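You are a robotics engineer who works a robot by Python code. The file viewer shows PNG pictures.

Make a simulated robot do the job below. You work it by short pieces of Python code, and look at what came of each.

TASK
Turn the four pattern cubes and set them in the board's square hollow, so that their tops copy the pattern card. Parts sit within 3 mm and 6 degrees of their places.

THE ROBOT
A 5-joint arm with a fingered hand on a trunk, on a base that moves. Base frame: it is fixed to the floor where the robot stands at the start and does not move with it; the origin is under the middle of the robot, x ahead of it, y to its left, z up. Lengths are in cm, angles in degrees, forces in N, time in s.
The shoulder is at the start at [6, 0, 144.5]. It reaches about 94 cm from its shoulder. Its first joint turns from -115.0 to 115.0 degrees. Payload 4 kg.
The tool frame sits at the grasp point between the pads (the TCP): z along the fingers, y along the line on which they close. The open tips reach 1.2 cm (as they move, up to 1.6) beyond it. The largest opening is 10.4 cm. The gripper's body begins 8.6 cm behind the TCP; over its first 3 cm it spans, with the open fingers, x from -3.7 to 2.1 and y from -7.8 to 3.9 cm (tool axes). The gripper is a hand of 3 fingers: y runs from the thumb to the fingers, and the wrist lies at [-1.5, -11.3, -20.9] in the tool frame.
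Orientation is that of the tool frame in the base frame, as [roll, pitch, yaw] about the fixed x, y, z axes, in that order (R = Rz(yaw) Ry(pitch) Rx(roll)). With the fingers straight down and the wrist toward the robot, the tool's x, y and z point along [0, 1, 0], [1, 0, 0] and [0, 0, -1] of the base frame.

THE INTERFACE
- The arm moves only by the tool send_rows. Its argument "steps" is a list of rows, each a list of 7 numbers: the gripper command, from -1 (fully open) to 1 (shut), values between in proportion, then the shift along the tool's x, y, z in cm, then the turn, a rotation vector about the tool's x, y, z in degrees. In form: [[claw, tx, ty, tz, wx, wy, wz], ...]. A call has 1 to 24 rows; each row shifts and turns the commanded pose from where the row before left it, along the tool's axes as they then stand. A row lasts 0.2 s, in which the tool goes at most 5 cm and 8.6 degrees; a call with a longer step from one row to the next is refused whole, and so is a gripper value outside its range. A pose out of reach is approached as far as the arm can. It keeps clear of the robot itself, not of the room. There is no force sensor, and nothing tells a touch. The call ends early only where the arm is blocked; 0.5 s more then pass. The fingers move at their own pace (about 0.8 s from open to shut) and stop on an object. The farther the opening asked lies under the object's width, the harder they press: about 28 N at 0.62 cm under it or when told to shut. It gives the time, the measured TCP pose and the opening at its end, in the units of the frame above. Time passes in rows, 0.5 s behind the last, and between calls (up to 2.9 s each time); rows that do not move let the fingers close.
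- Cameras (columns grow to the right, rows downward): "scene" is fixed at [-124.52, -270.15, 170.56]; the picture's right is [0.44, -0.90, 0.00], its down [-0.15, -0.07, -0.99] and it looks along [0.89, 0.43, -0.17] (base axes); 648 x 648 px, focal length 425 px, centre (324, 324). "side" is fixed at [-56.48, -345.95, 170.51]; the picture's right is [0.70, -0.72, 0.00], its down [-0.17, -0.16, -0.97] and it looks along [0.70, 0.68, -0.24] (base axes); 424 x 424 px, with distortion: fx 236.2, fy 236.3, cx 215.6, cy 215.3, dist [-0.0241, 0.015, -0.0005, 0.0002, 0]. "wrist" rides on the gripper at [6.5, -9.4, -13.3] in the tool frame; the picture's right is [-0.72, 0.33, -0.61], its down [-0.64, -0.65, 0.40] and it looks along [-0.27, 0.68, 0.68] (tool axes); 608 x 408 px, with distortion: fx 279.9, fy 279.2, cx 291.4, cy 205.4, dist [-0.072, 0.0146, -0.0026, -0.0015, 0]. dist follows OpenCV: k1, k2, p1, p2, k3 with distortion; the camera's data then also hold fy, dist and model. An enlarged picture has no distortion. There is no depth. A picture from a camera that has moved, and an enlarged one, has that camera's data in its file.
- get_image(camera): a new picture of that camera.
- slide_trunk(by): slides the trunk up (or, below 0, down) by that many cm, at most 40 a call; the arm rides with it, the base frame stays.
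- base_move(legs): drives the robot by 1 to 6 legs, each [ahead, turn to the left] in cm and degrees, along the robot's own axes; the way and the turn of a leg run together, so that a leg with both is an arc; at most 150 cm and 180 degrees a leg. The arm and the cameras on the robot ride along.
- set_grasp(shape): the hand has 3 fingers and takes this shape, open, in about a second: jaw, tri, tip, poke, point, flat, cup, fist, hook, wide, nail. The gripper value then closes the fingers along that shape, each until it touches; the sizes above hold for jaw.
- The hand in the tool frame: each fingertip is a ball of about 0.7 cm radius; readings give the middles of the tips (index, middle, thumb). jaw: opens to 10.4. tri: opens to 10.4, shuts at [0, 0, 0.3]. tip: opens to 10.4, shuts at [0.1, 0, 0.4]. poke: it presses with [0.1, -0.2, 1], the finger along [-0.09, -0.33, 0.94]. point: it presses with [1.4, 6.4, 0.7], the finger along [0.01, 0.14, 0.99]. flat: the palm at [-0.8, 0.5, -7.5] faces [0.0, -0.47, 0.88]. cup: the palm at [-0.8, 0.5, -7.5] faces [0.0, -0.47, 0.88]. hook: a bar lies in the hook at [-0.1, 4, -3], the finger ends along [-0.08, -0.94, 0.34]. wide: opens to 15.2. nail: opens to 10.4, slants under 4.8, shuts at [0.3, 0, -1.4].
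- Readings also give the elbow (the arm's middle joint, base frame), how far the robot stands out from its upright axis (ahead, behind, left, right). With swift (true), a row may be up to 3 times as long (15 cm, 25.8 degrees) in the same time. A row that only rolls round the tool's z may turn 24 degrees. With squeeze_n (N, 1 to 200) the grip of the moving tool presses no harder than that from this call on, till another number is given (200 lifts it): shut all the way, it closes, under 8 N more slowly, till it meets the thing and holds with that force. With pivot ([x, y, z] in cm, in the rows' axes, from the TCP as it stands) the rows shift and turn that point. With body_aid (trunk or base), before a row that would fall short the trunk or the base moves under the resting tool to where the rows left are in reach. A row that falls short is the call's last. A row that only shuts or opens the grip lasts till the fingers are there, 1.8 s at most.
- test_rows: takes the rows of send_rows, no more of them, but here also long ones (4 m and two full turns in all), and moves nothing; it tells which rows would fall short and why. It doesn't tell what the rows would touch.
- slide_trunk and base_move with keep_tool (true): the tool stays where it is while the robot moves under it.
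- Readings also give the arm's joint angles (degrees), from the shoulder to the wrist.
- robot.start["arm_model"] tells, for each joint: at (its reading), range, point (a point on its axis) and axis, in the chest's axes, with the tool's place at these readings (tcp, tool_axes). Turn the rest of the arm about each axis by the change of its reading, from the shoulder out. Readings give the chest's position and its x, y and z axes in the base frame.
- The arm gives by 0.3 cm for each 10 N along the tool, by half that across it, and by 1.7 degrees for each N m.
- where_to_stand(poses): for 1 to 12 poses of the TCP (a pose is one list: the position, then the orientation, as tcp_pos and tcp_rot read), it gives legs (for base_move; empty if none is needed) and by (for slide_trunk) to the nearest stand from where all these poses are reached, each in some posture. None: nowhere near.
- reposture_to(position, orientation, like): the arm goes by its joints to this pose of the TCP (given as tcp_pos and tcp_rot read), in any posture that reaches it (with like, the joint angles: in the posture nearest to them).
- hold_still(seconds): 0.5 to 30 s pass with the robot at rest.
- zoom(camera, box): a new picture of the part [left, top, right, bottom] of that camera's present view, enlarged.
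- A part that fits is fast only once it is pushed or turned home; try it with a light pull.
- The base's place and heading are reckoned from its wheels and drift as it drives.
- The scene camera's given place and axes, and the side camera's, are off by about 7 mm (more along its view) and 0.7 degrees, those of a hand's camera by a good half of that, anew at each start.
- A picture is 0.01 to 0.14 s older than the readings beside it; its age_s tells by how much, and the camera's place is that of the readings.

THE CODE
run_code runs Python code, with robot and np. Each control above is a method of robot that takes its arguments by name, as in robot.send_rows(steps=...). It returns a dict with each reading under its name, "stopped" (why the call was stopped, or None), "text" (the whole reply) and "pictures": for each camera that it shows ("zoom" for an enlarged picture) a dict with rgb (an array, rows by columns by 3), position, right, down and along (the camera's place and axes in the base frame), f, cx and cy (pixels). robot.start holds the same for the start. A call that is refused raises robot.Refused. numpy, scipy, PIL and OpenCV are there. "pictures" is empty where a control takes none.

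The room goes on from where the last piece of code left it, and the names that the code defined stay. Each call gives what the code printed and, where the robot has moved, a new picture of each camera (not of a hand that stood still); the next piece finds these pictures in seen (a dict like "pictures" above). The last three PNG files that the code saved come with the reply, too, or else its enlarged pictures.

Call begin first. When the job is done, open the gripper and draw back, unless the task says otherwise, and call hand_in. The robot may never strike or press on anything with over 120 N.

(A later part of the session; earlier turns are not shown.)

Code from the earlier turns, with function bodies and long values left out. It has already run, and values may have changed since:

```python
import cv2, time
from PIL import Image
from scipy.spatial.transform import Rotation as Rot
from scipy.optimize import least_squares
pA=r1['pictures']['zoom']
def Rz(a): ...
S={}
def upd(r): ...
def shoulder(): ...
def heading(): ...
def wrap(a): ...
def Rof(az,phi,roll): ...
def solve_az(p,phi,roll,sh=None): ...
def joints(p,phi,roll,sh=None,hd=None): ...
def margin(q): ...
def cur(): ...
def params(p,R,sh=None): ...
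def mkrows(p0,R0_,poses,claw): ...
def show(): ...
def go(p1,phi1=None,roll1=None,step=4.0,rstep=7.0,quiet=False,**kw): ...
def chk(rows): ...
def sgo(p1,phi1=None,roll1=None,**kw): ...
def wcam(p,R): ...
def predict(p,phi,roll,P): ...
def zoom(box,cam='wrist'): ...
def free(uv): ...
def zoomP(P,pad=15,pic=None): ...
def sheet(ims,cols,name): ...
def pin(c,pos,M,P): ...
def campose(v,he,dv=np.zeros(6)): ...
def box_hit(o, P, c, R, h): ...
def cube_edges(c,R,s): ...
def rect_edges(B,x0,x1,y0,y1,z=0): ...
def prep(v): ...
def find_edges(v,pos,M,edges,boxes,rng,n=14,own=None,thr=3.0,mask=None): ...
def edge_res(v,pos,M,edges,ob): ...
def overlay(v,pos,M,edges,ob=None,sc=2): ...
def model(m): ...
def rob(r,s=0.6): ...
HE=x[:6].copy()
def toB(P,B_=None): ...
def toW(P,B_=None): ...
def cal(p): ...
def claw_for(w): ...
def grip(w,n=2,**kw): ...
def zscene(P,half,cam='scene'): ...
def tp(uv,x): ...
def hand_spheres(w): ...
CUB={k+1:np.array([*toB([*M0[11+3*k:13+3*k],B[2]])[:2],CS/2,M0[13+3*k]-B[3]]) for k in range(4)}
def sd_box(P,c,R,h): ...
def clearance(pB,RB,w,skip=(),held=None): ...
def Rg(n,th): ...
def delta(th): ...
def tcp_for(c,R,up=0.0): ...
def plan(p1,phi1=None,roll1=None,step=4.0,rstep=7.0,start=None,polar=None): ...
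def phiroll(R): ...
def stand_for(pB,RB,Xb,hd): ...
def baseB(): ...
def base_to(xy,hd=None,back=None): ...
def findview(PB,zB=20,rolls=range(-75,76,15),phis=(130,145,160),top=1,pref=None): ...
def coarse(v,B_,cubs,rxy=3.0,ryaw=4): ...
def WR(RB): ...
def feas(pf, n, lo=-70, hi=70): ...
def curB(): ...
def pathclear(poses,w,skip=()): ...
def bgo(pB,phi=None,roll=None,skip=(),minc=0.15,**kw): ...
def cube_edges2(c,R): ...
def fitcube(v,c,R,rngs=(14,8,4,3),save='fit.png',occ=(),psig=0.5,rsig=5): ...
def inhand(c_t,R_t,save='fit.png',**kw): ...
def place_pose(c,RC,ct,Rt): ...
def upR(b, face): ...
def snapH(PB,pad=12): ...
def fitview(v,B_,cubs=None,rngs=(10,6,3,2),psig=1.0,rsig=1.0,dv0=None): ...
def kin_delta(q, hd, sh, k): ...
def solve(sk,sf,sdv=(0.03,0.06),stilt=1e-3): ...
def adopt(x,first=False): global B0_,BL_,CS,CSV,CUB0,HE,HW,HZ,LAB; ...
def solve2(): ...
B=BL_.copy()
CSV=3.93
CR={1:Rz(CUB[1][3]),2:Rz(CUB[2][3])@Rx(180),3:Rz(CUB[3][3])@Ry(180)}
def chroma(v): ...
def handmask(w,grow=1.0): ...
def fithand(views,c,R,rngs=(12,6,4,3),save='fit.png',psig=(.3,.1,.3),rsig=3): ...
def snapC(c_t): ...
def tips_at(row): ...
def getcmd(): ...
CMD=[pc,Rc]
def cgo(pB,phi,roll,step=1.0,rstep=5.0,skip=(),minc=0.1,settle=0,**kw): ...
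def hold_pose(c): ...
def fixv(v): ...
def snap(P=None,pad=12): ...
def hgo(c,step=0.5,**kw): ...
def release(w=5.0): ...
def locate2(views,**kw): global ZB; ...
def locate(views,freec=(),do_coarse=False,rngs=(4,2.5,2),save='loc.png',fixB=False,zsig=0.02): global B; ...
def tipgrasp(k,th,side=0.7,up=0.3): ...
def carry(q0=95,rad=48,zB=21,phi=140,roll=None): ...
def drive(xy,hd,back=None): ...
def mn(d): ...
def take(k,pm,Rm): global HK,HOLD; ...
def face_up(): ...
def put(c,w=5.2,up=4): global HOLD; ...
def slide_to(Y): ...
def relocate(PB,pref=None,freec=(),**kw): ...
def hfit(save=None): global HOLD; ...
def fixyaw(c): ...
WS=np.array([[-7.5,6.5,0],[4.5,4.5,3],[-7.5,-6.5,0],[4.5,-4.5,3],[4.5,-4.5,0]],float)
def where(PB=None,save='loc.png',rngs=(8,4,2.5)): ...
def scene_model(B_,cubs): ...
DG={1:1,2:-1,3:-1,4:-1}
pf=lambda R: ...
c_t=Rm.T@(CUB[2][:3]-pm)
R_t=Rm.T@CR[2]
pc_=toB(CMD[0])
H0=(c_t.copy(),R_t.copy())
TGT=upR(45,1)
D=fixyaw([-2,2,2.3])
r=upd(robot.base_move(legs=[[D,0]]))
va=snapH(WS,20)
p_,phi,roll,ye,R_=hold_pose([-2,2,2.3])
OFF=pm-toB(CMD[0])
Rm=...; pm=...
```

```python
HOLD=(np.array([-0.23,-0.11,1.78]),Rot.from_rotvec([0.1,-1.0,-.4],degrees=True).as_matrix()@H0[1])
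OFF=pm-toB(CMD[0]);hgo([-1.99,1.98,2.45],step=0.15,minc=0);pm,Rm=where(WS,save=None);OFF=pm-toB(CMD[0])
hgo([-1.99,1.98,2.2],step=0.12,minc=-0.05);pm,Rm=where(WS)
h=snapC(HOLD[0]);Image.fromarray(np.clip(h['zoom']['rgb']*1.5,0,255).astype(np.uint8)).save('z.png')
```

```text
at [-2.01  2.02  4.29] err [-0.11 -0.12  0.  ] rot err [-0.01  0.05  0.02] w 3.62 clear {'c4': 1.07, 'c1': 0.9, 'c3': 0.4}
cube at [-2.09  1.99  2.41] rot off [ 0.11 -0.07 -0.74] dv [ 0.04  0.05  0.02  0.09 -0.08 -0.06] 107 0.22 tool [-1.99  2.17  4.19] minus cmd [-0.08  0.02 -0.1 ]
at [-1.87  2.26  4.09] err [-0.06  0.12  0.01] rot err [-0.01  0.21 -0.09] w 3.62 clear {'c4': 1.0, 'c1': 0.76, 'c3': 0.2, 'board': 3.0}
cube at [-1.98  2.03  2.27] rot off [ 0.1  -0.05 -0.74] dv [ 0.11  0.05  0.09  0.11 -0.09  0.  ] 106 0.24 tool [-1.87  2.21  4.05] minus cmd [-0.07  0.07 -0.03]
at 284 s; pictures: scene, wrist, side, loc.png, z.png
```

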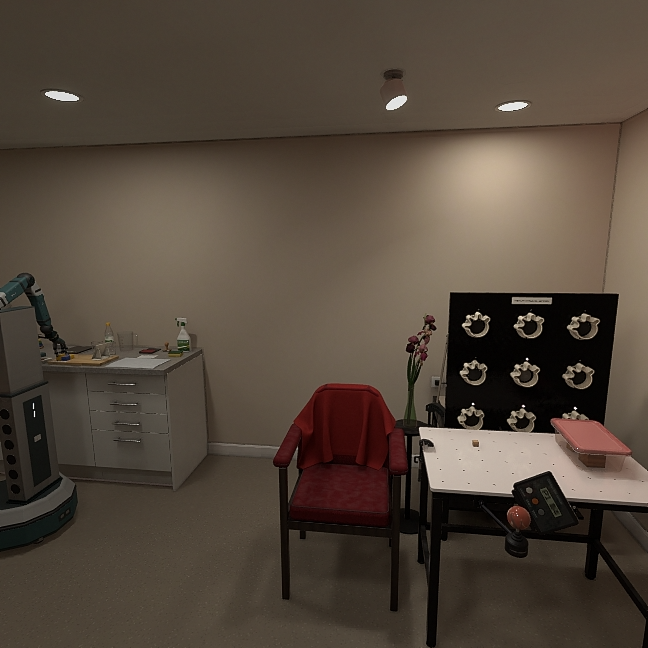

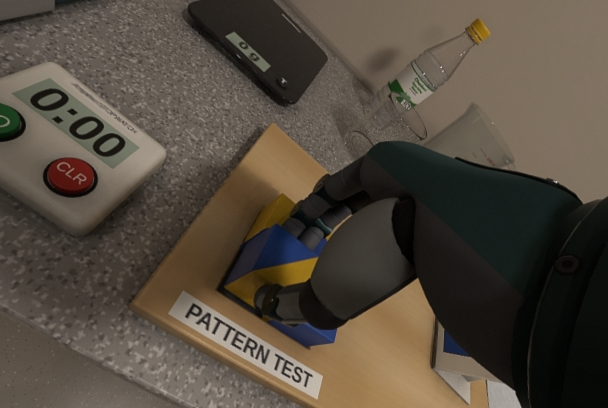

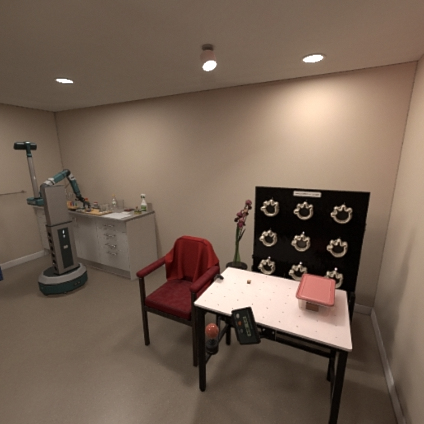

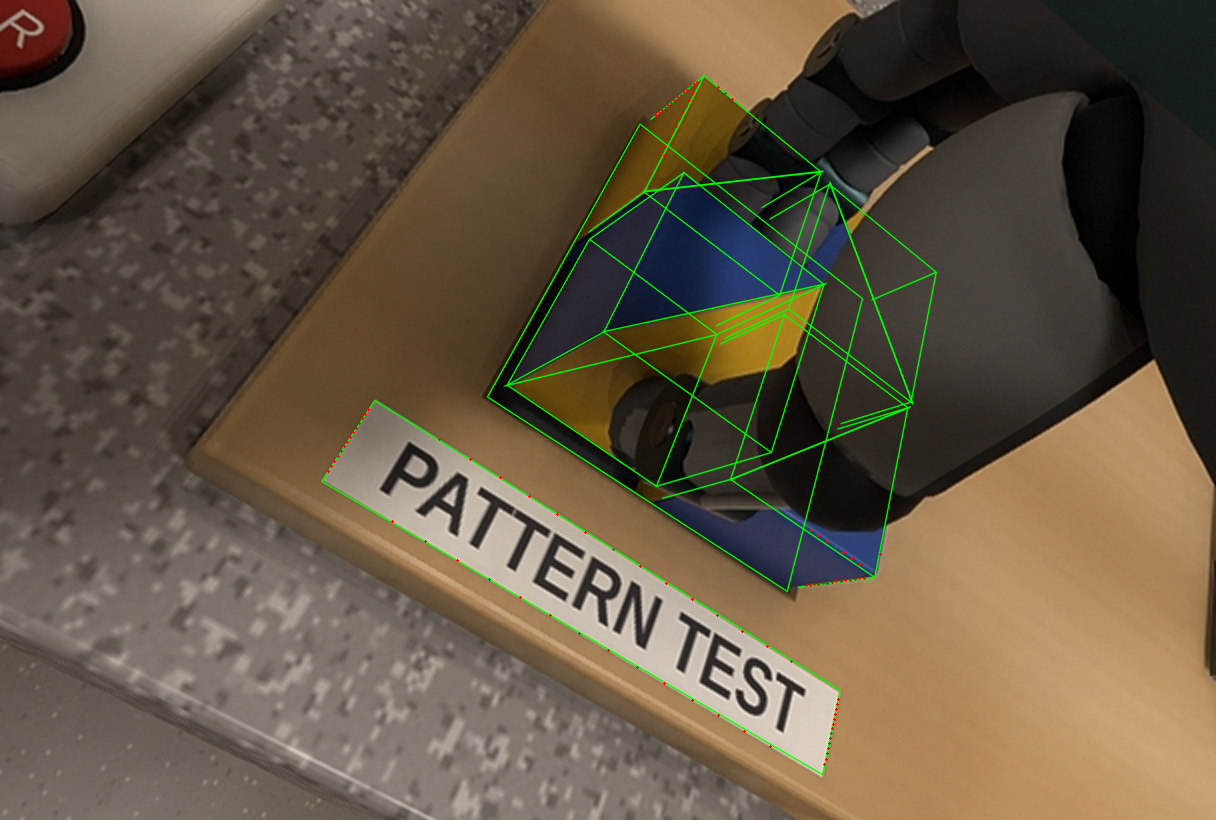

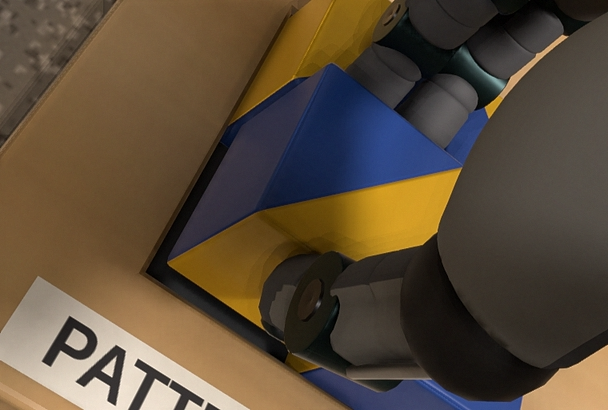

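```python
pc_,phi,roll=put([-2.0,2.0,0.8],w=4.8,up=3);CUB[2][3]=0;CR[2]=TGT.copy();DG[2]=-1
cgo(pc_+[0,-3,12],phi,roll,step=2)
vp=findview(WS,zB=15,pref=0);print(toB(vp[0]),vp[1:])
cgo(toB(vp[0]),*vp[1:],step=3,rstep=7)
va=snapH(WS,15);locate([va],freec=(1,2,3,4),do_coarse=True,rngs=(4,2.5,2))
```

```text
released 4.77 None
at [-1.8   2.11  7.18] err [ 0.01 -0.03  0.1 ] rot err [-0.11  0.05  0.03] w 4.79 clear {'c4': 1.79, 'c1': 1.31, 'c3': 0.95, 'c2': 1.26}
at [-1.86 -0.72 16.05] err [-0.06  0.14 -0.03] rot err [-0.1   0.08 -0.13] w 4.79 clear {}
[ 3.7 -4.9 15. ] (160, 0)
at [ 3.66 -4.91 15.03] err [-0.04 -0.01  0.03] rot err [ 0.3  -0.03  0.01] w 4.79 clear {}
coarse 13.32 [ 0.   -0.12  0.    0.  ]
B [61.64 22.68 93.09 14.77] dB [ 0.02 -0.15 -0.02 -0.26] n [309] med 0.18 {1: array([ 1.96, -2.13,  0.8 ,  0.01]), 2: array([-2.  ,  1.98,  0.8 , -1.62]), 3: array([2.09, 2.15, 0.8 , 0.16]), 4: array([-2.13, -2.11,  0.8 , -0.02])}
at 289 s; pictures: scene, wrist, side, loc.png
```

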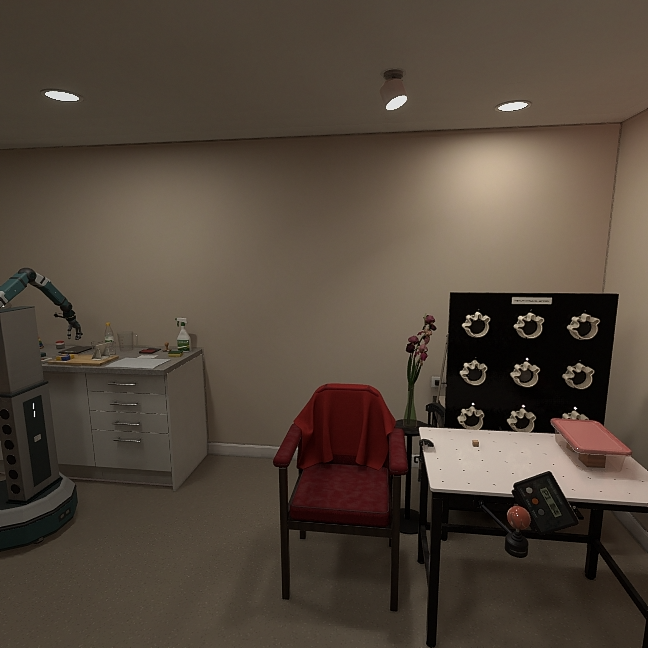

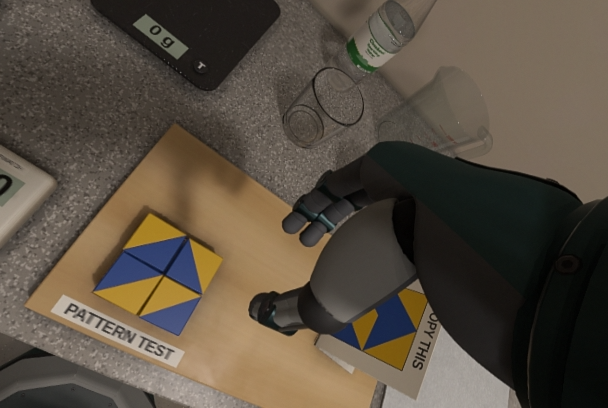

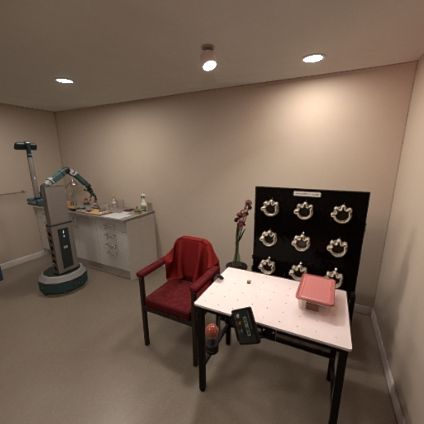

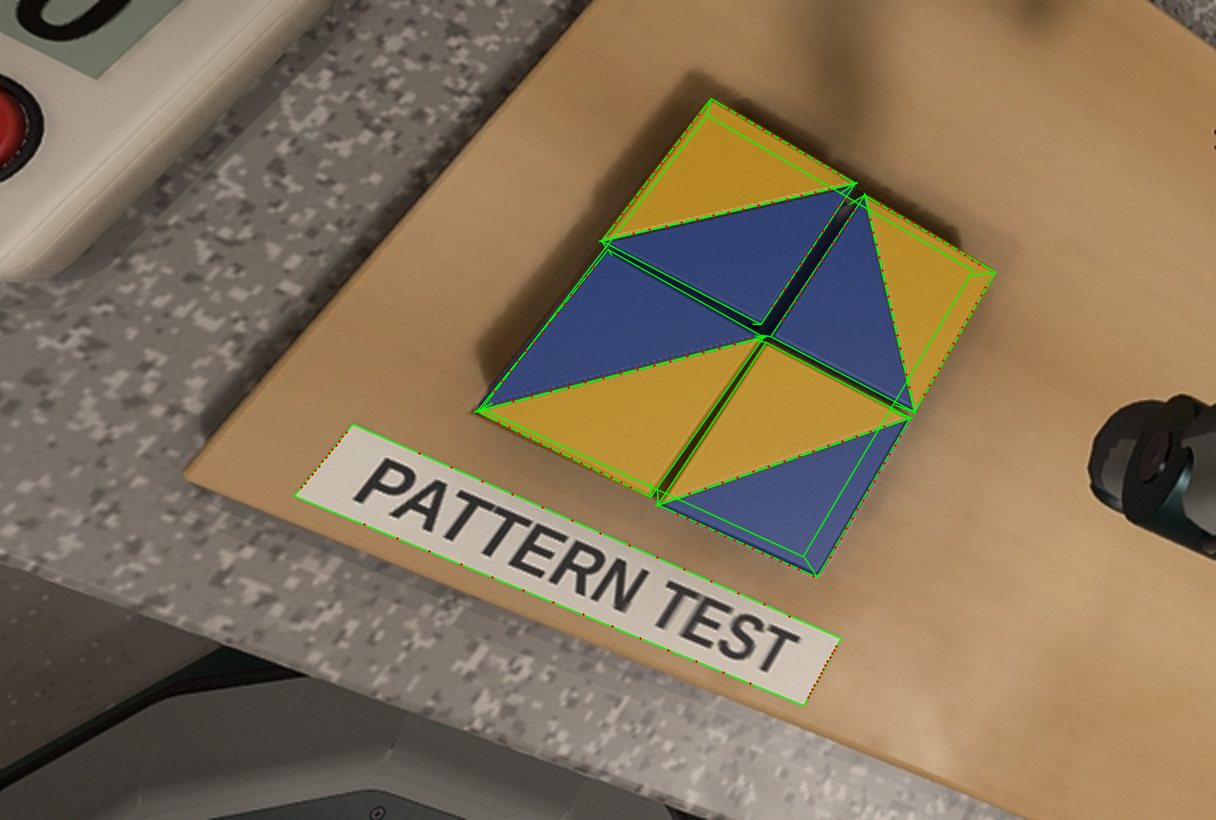

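```python
vs=[va]
for pb,ph,ro in [([-4,-5,12],130,30),([1,0,13],132,-50)]:
    cgo(np.array(pb,float),ph,ro,step=3,rstep=7);vs.append(snapH(WS,15))
locate(vs,freec=(1,2,3,4),rngs=(5,3,2),save=None)
# free height and tilt of each cube
pp=[fitview(v,B,rngs=(4,2.5,2),psig=.3,rsig=.15) for v in vs]
for k in (3,1,2,4):
    c0=toW(CUB[k][:3]);R0c=Rz(CUB[k][3]+B[3]);s=DG[k]
    def top(x):
        R=Rot.from_rotvec(x[3:],degrees=True).as_matrix()@R0c;c=c0+x[:3];h=CSV/2
        P=[c+R@[a*h,b*h,h] for a,b in((1,1),(1,-1),(-1,-1),(-1,1))]
        return [(P[i],P[(i+1)%4]) for i in range(4)]+[(c+R@[2,2*s,2],c+R@[-2,-2*s,2])]
    obs_=[find_edges(chroma(v),*campose(v,HE,p[0]),top(np.zeros(6)),[],4,n=24,thr=1.5,mask=v['mask']) for v,p in zip(vs,pp)]
    so=least_squares(lambda x:np.concatenate([rob(edge_res(v,*campose(v,HE,p[0]),top(x),o)) for v,p,o in zip(vs,pp,obs_)]),np.zeros(6))
    print(k,'centre',toB(c0+so.x[:3]),'tilt',so.x[3:5],'yaw',round(CUB[k][3]+so.x[5],1))
pos,M=campose(va,HE,pp[0][0]);g=np.linspace(5.8,-5.8,420);XX,YY=np.meshgrid(g,g,indexing='ij')
uv=pin(va['zoom'],pos,M,toW(np.c_[XX.ravel(),YY.ravel(),np.full(XX.size,2.8)])).reshape(420,420,2).astype(np.float32)-.5
sheet([np.array(Image.open('card.png'))[40:460],cv2.remap(va['zoom']['rgb'],uv[...,0],uv[...,1],cv2.INTER_CUBIC)],2,'cmp.png')
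sheet([v['zoom']['rgb'] for v in vs[1:]],2,'obl.png')
```

```text
at [-4.03 -4.94 12.21] err [-0.03  0.06  0.21] rot err [-0.34 -0.15 -0.06] w 4.79 clear {}
at [ 1.12 -0.01 13.02] err [ 0.12 -0.01  0.02] rot err [ 0.08 -0.08 -0.  ] w 4.79 clear {}
B [61.63 22.77 93.12 14.87] dB [-0.01  0.09  0.03  0.1 ] n [310, 359, 365] med 0.15 {1: array([ 1.97, -2.14,  0.8 ,  0.13]), 2: array([-2.02,  2.03,  0.8 , -1.37]), 3: array([ 2.09,  2.14,  0.8 , -0.06]), 4: array([-2.11, -2.12,  0.8 , -0.14])}
3 centre [2.13 2.13 0.76] tilt [ 1.13 -0.28] yaw 0.5
1 centre [ 1.96 -2.14  0.82] tilt [-1.33 -1.75] yaw -0.6
2 centre [-1.96  2.01  0.92] tilt [ 0.12 -2.66] yaw -2.1
4 centre [-2.03 -2.07  0.81] tilt [ 2.36 -2.5 ] yaw 0.3
at 294 s; pictures: scene, wrist, side, cmp.png, obl.png
```

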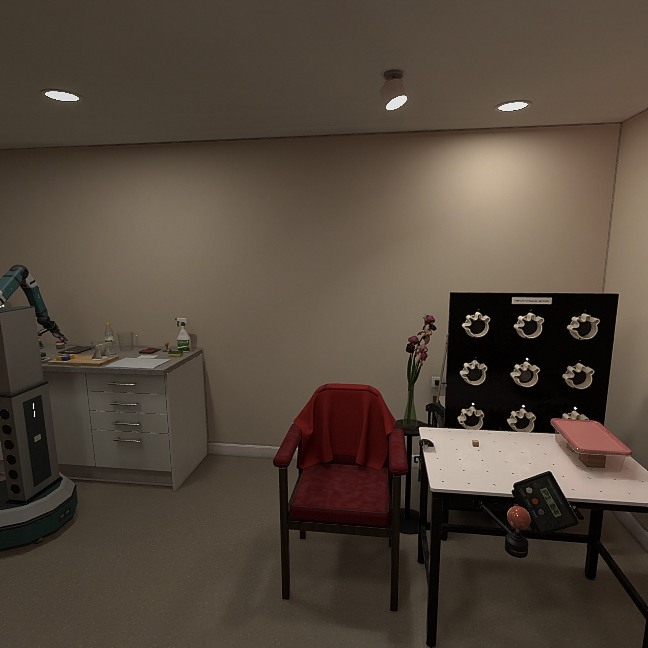

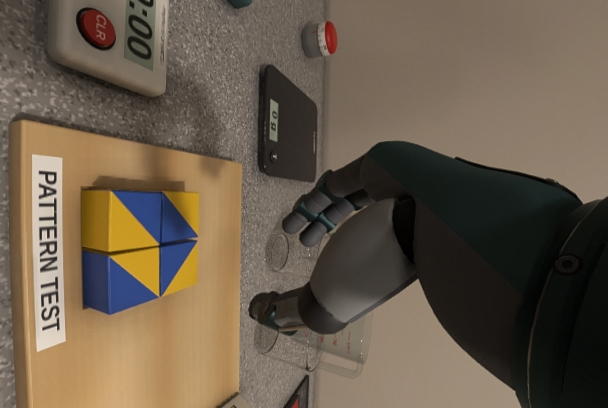

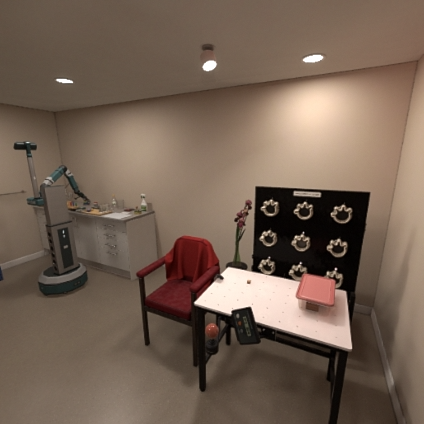

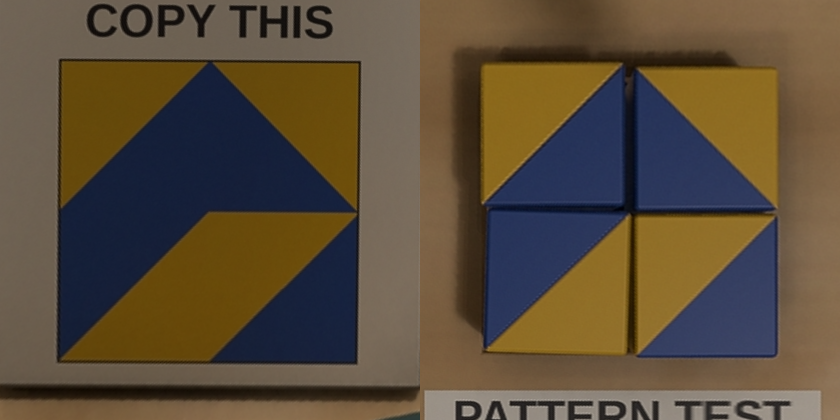

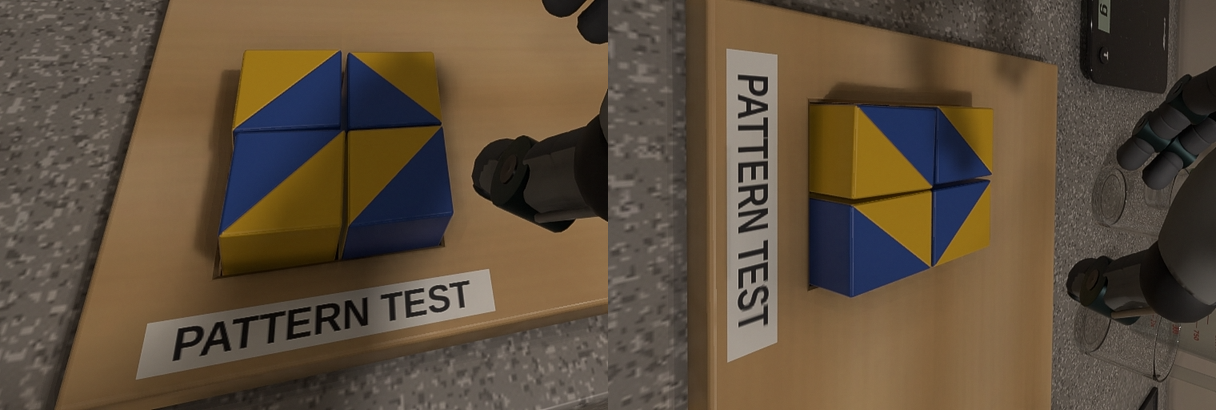

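```python
cgo(np.array([-3,2,23.]),143,0,step=3,rstep=7)
sh=shoulder();p=sh+Rz(heading()-45)@[54,0,0];p[2]=B[2]+23
cgo(toB(p),143,0,step=4,rstep=7)
grip(10.4)
upd(robot.hold_still(seconds=2))
z1=zoom([40,320,130,390],'scene')
sheet([pA['rgb'],z1['rgb']],2,'end.png')
```

```text
at [-2.86  1.98 23.11] err [ 0.14 -0.02  0.11] rot err [-0.3   0.09  0.06] w 4.79 clear {}
at [-16.81  37.56  23.06] err [ 0.02 -0.12  0.06] rot err [ 0.3  -0.36  0.02] w 4.79 clear {}
grip 10.4 -> 10.04 [[0.59, 5.66, 0.28], [-1.13, 5.9, 0.39], [0.01, -6.02, 0.05]] None
at 302 s; pictures: scene, wrist, side, end.png
```

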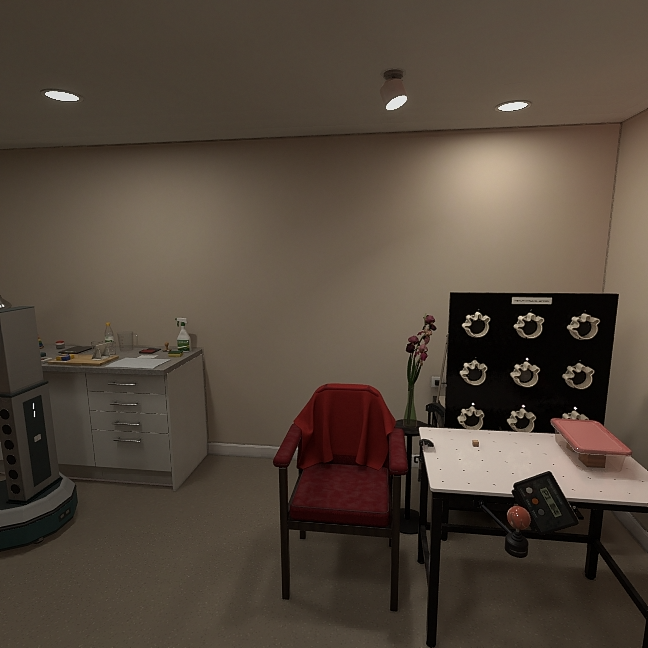

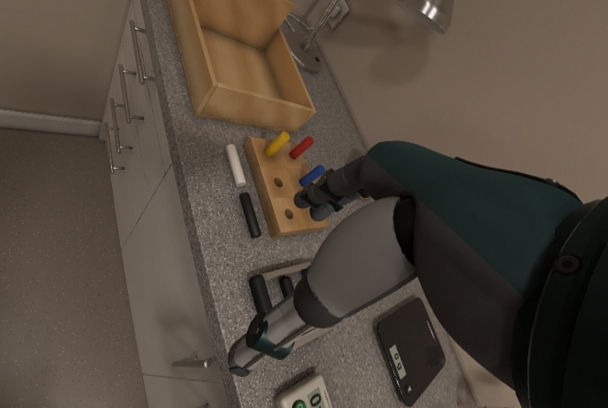

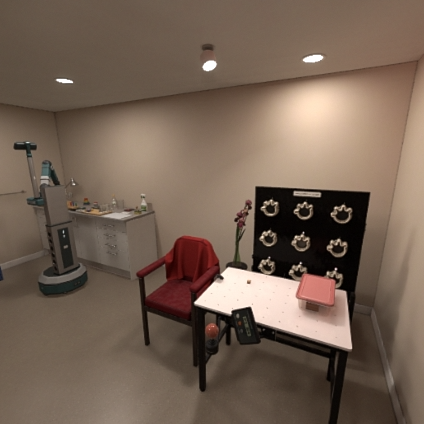

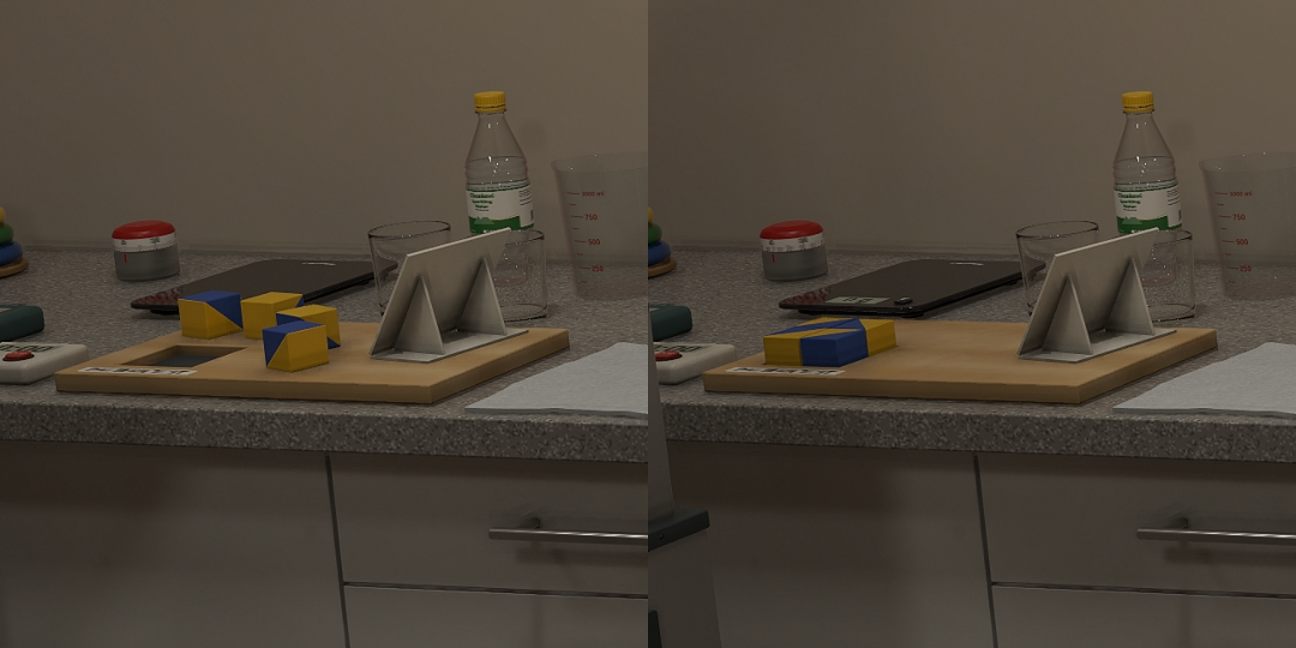

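Request:
hand_in()

```text
Handed in.
```

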